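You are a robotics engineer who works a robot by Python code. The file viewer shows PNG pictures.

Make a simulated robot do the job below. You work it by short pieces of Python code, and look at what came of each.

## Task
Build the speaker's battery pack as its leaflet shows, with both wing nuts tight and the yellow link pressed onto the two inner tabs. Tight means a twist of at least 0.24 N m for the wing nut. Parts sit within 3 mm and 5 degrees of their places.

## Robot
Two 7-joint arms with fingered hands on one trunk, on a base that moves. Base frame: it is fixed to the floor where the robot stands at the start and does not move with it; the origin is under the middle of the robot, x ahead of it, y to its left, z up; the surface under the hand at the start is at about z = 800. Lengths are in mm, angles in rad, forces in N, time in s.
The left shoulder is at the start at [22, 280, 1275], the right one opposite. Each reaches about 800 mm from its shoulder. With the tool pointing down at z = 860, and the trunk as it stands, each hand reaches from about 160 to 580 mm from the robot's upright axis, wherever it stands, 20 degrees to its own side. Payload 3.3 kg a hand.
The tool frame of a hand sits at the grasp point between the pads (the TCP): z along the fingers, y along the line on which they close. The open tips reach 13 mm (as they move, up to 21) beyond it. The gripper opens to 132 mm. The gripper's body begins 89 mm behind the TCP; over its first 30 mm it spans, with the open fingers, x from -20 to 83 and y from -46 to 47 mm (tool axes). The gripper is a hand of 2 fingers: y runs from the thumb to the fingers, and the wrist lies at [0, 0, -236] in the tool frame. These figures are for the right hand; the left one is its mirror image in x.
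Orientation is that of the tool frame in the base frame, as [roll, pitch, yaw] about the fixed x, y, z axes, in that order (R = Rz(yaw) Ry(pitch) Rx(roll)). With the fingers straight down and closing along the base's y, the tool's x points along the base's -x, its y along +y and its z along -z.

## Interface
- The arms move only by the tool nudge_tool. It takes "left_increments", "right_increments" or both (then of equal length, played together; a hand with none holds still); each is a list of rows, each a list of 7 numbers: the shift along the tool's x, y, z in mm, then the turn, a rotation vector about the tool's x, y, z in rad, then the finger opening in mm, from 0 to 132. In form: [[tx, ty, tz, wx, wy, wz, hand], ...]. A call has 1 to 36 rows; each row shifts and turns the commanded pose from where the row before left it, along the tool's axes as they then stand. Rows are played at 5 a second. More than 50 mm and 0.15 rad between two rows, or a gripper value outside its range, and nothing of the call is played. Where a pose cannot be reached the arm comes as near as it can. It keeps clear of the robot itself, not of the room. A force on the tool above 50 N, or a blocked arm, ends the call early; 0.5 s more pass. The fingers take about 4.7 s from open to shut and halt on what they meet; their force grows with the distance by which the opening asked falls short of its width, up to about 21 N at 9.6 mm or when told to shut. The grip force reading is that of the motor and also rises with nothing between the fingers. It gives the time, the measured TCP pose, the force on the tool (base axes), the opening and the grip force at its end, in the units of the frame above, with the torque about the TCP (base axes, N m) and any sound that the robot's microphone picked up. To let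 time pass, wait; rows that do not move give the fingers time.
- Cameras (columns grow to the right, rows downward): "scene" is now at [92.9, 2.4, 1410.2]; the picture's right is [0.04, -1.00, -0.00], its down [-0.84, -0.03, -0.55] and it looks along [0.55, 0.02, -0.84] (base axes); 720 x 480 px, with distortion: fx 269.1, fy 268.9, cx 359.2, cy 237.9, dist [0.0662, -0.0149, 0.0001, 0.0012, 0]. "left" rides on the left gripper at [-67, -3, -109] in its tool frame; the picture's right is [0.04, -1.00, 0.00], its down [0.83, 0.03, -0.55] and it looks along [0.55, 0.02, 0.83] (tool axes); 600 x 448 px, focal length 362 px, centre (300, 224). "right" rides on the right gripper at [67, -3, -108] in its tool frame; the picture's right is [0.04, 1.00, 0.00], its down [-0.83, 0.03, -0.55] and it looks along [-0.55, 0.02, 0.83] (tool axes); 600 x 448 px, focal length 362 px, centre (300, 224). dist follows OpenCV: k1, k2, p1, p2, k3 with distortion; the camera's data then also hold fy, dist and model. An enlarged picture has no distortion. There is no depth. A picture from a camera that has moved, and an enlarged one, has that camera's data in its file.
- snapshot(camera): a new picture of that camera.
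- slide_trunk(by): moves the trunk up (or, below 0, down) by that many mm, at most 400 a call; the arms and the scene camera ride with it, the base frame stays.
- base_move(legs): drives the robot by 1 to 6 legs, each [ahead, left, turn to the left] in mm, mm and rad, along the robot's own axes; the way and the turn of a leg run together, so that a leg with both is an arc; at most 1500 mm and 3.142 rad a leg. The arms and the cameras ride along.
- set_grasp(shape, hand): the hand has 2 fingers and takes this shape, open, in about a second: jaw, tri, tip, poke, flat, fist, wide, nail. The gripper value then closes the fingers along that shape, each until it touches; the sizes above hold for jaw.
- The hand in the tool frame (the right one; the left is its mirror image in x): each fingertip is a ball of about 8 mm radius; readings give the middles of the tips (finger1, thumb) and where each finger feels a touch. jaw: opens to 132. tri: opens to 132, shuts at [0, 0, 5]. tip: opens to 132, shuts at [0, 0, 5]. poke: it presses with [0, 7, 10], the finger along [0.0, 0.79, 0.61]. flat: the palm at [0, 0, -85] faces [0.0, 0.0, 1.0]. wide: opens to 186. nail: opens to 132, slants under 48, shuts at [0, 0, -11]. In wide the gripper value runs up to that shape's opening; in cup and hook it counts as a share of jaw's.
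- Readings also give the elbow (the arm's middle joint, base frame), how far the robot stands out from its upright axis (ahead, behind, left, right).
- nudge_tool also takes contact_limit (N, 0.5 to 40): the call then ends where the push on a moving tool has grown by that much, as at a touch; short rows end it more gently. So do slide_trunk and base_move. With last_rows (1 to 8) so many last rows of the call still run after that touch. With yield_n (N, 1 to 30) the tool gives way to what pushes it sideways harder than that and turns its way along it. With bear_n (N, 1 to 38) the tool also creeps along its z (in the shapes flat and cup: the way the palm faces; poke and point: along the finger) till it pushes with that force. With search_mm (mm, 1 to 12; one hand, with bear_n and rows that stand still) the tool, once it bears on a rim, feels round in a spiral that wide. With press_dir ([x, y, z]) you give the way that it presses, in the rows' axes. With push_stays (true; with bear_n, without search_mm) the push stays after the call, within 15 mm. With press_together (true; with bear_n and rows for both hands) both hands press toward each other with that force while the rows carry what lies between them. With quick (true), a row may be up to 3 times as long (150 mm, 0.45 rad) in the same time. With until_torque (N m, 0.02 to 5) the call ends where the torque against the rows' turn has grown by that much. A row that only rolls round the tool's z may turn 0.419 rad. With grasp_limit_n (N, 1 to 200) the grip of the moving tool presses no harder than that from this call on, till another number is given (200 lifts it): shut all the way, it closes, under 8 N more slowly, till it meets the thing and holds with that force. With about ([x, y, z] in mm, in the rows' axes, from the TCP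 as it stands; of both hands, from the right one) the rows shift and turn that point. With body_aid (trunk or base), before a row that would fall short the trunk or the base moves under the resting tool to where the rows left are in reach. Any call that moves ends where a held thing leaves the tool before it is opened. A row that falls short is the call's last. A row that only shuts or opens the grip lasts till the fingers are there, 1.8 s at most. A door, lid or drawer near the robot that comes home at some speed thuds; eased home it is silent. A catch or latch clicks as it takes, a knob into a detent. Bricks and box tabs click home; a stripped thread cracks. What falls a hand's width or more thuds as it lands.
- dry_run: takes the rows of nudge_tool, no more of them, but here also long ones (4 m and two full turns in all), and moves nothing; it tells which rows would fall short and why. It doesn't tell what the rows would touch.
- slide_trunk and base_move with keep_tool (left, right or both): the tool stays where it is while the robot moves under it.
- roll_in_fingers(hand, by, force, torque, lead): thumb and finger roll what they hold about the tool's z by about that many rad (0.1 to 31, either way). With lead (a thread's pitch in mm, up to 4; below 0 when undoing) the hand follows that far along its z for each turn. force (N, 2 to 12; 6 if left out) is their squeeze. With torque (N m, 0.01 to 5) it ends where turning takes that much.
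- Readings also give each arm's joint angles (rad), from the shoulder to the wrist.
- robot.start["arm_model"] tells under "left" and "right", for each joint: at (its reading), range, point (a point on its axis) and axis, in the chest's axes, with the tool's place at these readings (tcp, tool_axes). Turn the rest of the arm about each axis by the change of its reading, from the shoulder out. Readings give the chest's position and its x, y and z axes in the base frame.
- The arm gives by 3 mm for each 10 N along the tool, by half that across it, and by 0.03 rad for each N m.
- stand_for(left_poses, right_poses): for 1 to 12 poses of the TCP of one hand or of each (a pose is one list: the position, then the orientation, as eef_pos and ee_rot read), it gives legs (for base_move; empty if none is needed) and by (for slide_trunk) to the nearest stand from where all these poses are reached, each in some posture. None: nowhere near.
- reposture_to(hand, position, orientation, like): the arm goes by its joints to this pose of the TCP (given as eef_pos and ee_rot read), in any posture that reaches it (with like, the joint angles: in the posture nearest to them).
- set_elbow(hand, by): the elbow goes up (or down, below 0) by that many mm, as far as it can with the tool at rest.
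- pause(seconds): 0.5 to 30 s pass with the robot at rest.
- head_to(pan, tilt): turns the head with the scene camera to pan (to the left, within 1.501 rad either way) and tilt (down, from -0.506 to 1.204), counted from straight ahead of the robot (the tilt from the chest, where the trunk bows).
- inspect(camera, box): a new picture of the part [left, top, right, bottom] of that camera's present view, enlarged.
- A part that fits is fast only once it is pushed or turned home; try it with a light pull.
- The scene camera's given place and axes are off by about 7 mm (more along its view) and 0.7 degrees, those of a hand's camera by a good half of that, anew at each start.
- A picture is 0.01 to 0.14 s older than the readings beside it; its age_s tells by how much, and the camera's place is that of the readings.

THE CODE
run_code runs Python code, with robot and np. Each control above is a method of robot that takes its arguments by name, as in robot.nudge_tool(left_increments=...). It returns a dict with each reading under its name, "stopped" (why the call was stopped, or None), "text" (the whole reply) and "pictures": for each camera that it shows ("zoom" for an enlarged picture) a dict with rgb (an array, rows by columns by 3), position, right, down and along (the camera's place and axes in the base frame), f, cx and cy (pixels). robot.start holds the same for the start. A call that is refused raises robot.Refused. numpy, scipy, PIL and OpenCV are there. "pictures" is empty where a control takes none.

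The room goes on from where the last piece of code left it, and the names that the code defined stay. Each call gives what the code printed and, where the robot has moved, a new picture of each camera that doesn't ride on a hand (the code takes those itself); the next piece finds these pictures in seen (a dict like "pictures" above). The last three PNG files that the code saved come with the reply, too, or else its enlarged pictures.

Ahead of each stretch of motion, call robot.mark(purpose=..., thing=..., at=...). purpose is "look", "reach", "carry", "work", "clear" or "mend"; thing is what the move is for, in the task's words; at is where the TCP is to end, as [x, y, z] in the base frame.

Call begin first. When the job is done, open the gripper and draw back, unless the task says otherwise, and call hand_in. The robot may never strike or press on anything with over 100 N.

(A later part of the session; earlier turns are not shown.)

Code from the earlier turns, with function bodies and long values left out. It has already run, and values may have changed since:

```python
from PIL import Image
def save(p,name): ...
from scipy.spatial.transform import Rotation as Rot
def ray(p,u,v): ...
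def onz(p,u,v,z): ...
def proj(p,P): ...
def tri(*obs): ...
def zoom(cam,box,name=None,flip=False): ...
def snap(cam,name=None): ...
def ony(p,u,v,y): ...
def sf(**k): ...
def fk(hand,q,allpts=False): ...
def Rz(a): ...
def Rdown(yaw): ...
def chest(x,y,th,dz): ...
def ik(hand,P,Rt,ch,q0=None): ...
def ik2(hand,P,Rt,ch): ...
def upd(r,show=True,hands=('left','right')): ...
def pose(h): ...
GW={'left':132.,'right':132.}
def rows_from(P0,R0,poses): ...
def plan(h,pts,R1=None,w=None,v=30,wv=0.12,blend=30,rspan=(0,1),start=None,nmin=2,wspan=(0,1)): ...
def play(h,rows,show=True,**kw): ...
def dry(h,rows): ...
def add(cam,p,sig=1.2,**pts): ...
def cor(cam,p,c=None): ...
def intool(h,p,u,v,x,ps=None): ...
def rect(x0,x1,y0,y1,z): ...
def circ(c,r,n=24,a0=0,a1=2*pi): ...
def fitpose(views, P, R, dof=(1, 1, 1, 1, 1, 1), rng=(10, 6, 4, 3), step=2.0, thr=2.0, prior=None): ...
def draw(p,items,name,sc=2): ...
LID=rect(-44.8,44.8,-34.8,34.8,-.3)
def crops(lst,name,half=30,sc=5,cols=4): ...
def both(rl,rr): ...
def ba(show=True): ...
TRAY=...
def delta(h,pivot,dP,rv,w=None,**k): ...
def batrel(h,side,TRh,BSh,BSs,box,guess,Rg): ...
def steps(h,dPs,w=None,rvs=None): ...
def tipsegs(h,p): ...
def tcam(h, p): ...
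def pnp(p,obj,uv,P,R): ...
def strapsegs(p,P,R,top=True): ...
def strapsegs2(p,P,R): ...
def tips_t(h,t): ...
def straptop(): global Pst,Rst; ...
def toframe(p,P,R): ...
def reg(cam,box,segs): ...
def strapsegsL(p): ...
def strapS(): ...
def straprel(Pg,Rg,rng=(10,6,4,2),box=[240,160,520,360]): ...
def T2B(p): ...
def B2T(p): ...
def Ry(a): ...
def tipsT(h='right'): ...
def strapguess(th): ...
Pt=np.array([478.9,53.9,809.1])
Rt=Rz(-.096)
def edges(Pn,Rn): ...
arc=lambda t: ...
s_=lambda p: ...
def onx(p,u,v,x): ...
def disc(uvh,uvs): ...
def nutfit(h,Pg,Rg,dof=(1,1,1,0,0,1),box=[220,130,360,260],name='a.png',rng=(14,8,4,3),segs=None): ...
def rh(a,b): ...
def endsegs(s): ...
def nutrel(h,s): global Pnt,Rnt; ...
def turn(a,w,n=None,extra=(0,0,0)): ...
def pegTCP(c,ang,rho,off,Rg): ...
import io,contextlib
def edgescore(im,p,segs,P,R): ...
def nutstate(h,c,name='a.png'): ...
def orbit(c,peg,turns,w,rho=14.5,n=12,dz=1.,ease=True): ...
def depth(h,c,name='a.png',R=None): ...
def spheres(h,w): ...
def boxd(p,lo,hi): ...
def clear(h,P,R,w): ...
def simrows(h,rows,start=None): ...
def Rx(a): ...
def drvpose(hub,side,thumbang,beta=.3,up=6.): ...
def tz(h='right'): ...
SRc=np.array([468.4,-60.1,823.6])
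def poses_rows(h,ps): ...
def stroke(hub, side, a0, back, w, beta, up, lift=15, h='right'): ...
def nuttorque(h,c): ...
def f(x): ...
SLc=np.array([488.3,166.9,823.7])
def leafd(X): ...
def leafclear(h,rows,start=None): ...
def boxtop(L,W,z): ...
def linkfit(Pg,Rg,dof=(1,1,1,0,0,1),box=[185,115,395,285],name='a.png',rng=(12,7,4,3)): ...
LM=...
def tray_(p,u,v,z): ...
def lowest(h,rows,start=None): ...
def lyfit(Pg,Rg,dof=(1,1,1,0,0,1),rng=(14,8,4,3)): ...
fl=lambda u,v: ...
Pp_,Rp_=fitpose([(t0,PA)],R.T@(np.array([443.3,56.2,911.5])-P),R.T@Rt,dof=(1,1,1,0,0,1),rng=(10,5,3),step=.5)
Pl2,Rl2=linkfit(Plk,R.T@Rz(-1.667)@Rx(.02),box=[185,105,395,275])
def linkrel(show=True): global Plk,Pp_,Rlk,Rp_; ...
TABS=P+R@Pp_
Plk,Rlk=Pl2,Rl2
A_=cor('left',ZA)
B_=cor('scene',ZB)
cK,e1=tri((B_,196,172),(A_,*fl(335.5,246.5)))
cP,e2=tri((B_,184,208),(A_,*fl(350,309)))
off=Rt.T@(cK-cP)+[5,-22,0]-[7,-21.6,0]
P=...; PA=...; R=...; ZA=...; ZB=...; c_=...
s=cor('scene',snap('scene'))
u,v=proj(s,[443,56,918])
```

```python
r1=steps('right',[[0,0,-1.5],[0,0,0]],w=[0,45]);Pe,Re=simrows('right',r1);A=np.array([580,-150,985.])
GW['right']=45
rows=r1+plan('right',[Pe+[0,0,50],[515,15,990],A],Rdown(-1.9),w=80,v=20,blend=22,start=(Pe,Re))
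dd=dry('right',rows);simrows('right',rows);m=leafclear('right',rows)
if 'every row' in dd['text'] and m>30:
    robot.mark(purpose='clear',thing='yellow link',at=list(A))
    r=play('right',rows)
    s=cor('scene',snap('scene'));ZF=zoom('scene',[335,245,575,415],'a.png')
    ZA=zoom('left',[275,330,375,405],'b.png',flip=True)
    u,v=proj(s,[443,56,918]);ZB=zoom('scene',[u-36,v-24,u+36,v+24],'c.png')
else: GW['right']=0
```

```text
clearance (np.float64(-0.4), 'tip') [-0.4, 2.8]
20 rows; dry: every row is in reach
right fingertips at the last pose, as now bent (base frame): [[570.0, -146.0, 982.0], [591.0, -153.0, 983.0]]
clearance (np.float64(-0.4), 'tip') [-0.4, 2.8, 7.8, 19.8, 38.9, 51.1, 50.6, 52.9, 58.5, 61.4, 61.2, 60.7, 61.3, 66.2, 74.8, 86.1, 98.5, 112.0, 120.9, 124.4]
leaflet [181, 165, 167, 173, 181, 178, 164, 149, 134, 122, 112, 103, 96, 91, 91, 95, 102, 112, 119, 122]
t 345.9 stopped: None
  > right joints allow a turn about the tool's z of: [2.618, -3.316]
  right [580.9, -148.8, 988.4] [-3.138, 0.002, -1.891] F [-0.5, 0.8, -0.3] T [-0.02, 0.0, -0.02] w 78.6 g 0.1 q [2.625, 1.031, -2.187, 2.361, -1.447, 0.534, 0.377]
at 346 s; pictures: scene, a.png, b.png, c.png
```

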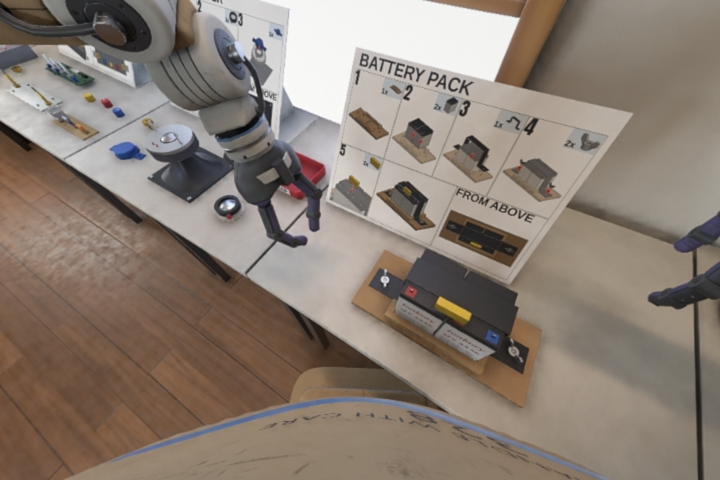

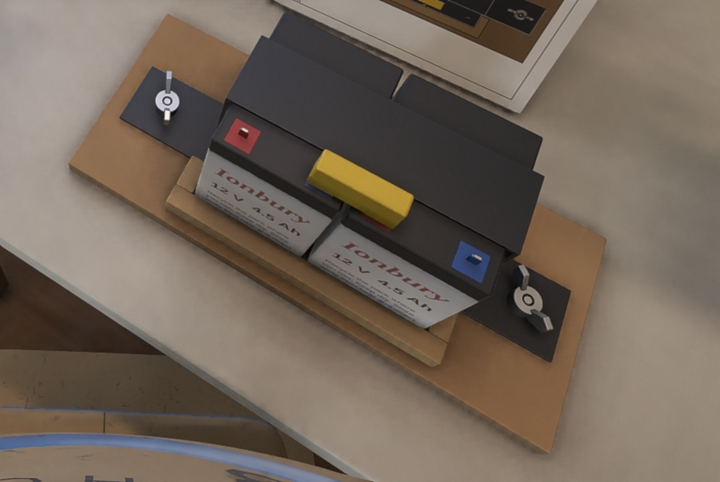

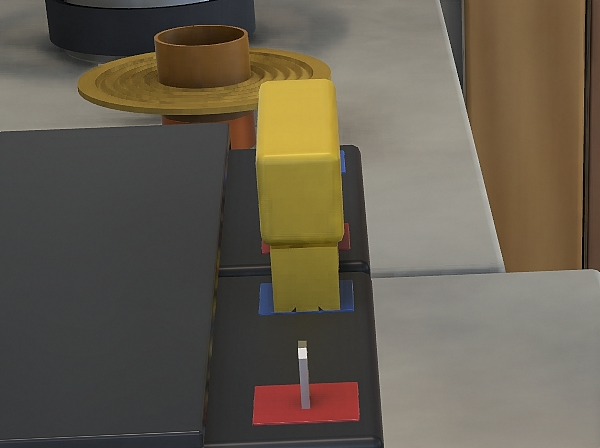

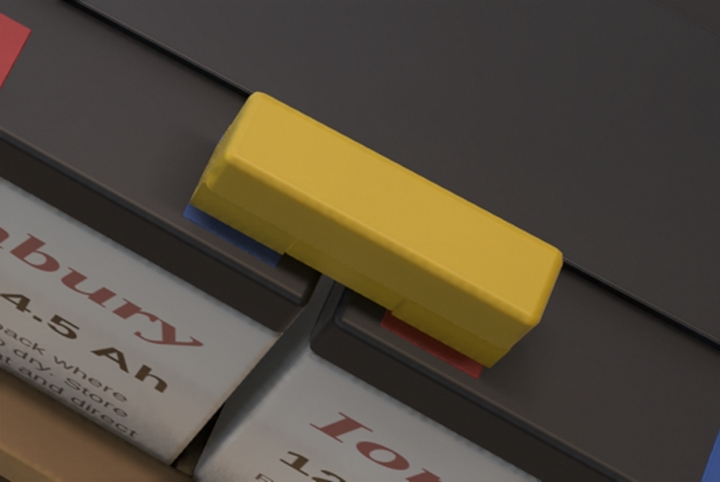

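```python
print(TRAY,LID,sep='\n')
c=cor('scene',ZF)
BO=boxtop(130,300,0)
Pq,Rq=fitpose([(c,BO)],Pt-[0,0,1.7],Rt,dof=(1,1,1,0,0,1),rng=(6,3,2),step=2)
def loc(X): return (Rq.T@(X-Pq)).round(1)
zt=Pq[2]+102.5
print('outer patches',loc(onz(c,242.5,137,zt)),loc(onz(c,471,262,zt)))
print('nuts',loc(onz(c,167,101,Pq[2]+12.3)),loc(onz(c,528,299.5,Pq[2]+12.3)))
print('strap feet',[loc(onz(c,u,v,Pq[2]+2)) for u,v in[(153,66),(120,118),(572,289),(552,361)]])
b=cor('scene',ZB);print('link top',[loc(onz(b,u,v,zt+21.4)) for u,v in[(255,90),(223,156),(533,326),(565,255)]])
draw(c,[(BO,Pq,Rq)],'a.png',1)
s=cor('scene',snap('scene'));ims=[]
for X in(SLc,SRc):
    u,v=proj(s,X);ims.append(zoom('scene',[u-30,v-20,u+30,v+20])['rgb'])
Image.fromarray(np.hstack(ims)).save('b.png');snap('right','c.png')
```

```text
[((-65, -150, 0), (65, -150, 0)), ((65, -150, 0), (65, 150, 0)), ((65, 150, 0), (-65, 150, 0)), ((-65, 150, 0), (-65, -150, 0)), ((58, -84.5, 14), (58, 84.5, 14)), ((-58, 84.5, 14), (-58, -84.5, 14)), ((46, -72, 14), (46, 72, 14)), ((-46, -72, 14), (-46, 72, 14)), ((24, 72.5, 14), (46, 72.5, 14)), ((24, 84.5, 14), (58, 84.5, 14)), ((24, 72.5, 14), (24, 84.5, 14)), ((24, -72.5, 14), (46, -72.5, 14)), ((24, -84.5, 14), (58, -84.5, 14)), ((24, -72.5, 14), (24, -84.5, 14)), ((-24, 72.5, 14), (-46, 72.5, 14)), ((-24, 84.5, 14), (-58, 84.5, 14)), ((-24, 72.5, 14), (-24, 84.5, 14)), ((-24, -72.5, 14), (-46, -72.5, 14)), ((-24, -84.5, 14), (-58, -84.5, 14)), ((-24, -72.5, 14), (-24, -84.5, 14))]
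[((-44.8, -34.8, -0.3), (44.8, -34.8, -0.3)), ((44.8, -34.8, -0.3), (44.8, 34.8, -0.3)), ((44.8, 34.8, -0.3), (-44.8, 34.8, -0.3)), ((-44.8, 34.8, -0.3), (-44.8, -34.8, -0.3))]
fit [479.01  52.93 809.68] [ 0.     0.    -0.097] n 310 med 0.22
outer patches [-35.7  59.  102.5] [-35.4 -58.  102.5]
nuts [  0.2 115.5  12.3] [   0.6 -115.    12.3]
strap feet [array([ 22.2, 137.7,   2. ]), array([-22. , 137.4,   2. ]), array([  24. , -138.3,    2. ]), array([ -20.2, -138.3,    2. ])]
link top [array([-29.9,  22. , 123.9]), array([-40.8,  22. , 123.9]), array([-40.9, -21.2, 123.9]), array([-29.7, -21.6, 123.9])]
at 346 s; pictures: a.png, b.png, c.png
```

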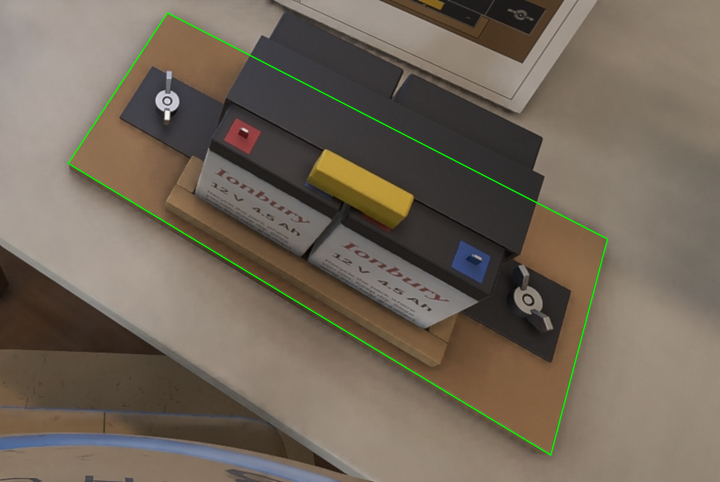

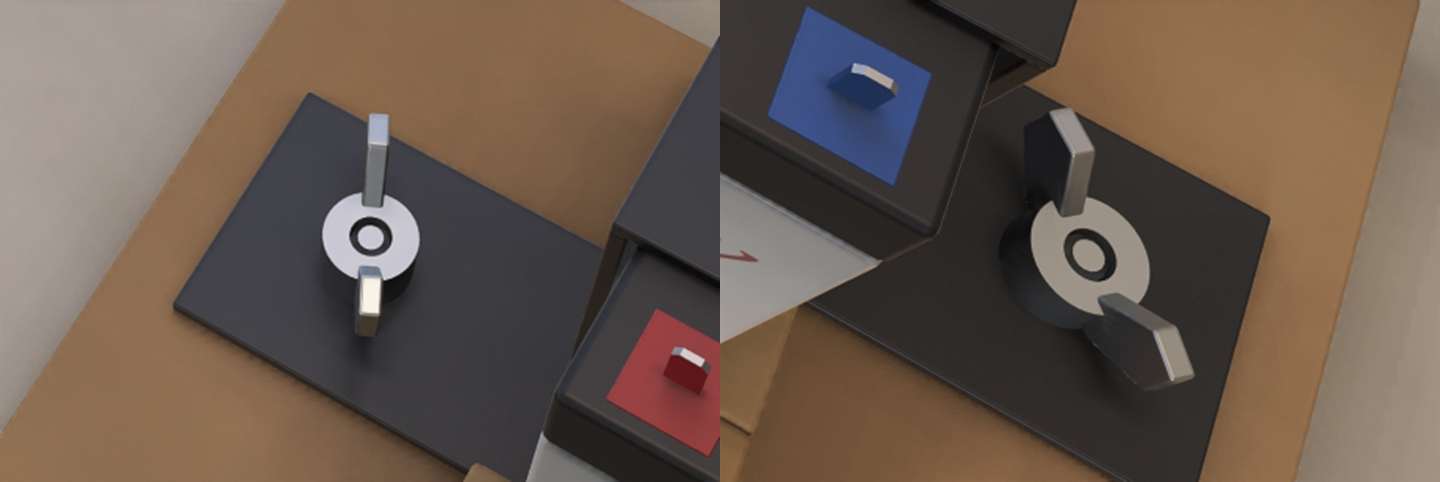

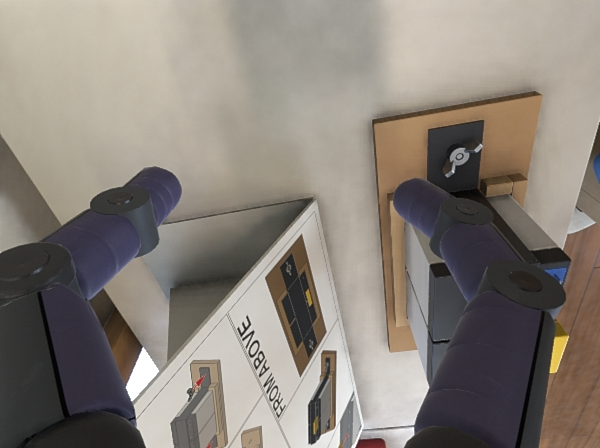

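```python
P,R=pose('left');robot.mark(purpose='clear',thing='wing nut',at=list(P))
r=play('left',[[0,0,0,0,0,0,65]])
```

```text
t 346.7 stopped: None
  > left_mean force: [-0.06, 0.02, 0.0]
  > right_mean force: [-0.07, 0.19, -0.21]
  > left joints allow a turn about the tool's z of: [2.618, -3.665]
  left [462.9, 299.4, 935.5] [-3.131, -0.328, -1.69] F [-0.4, 0.2, 0.3] T [-0.01, 0.01, 0.01] w 63.9 g 0.1 q [1.979, 0.396, -1.822, 1.824, -1.091, 0.489, -0.579]
at 347 s; pictures: scene
```

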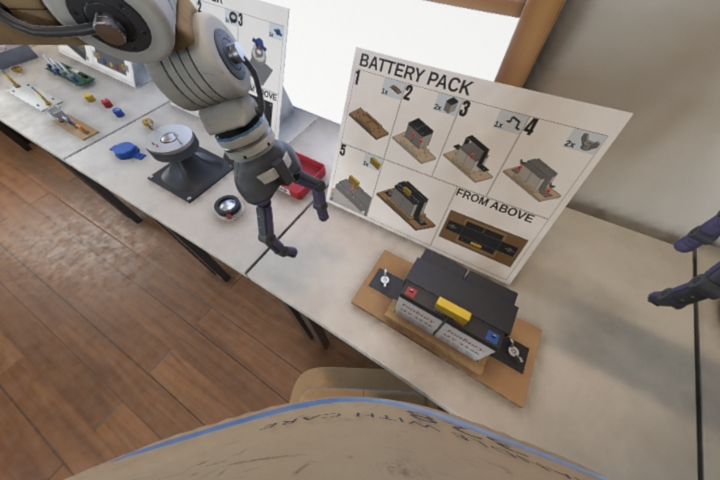

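Request:
hand_in()

```text
Handed in.
```

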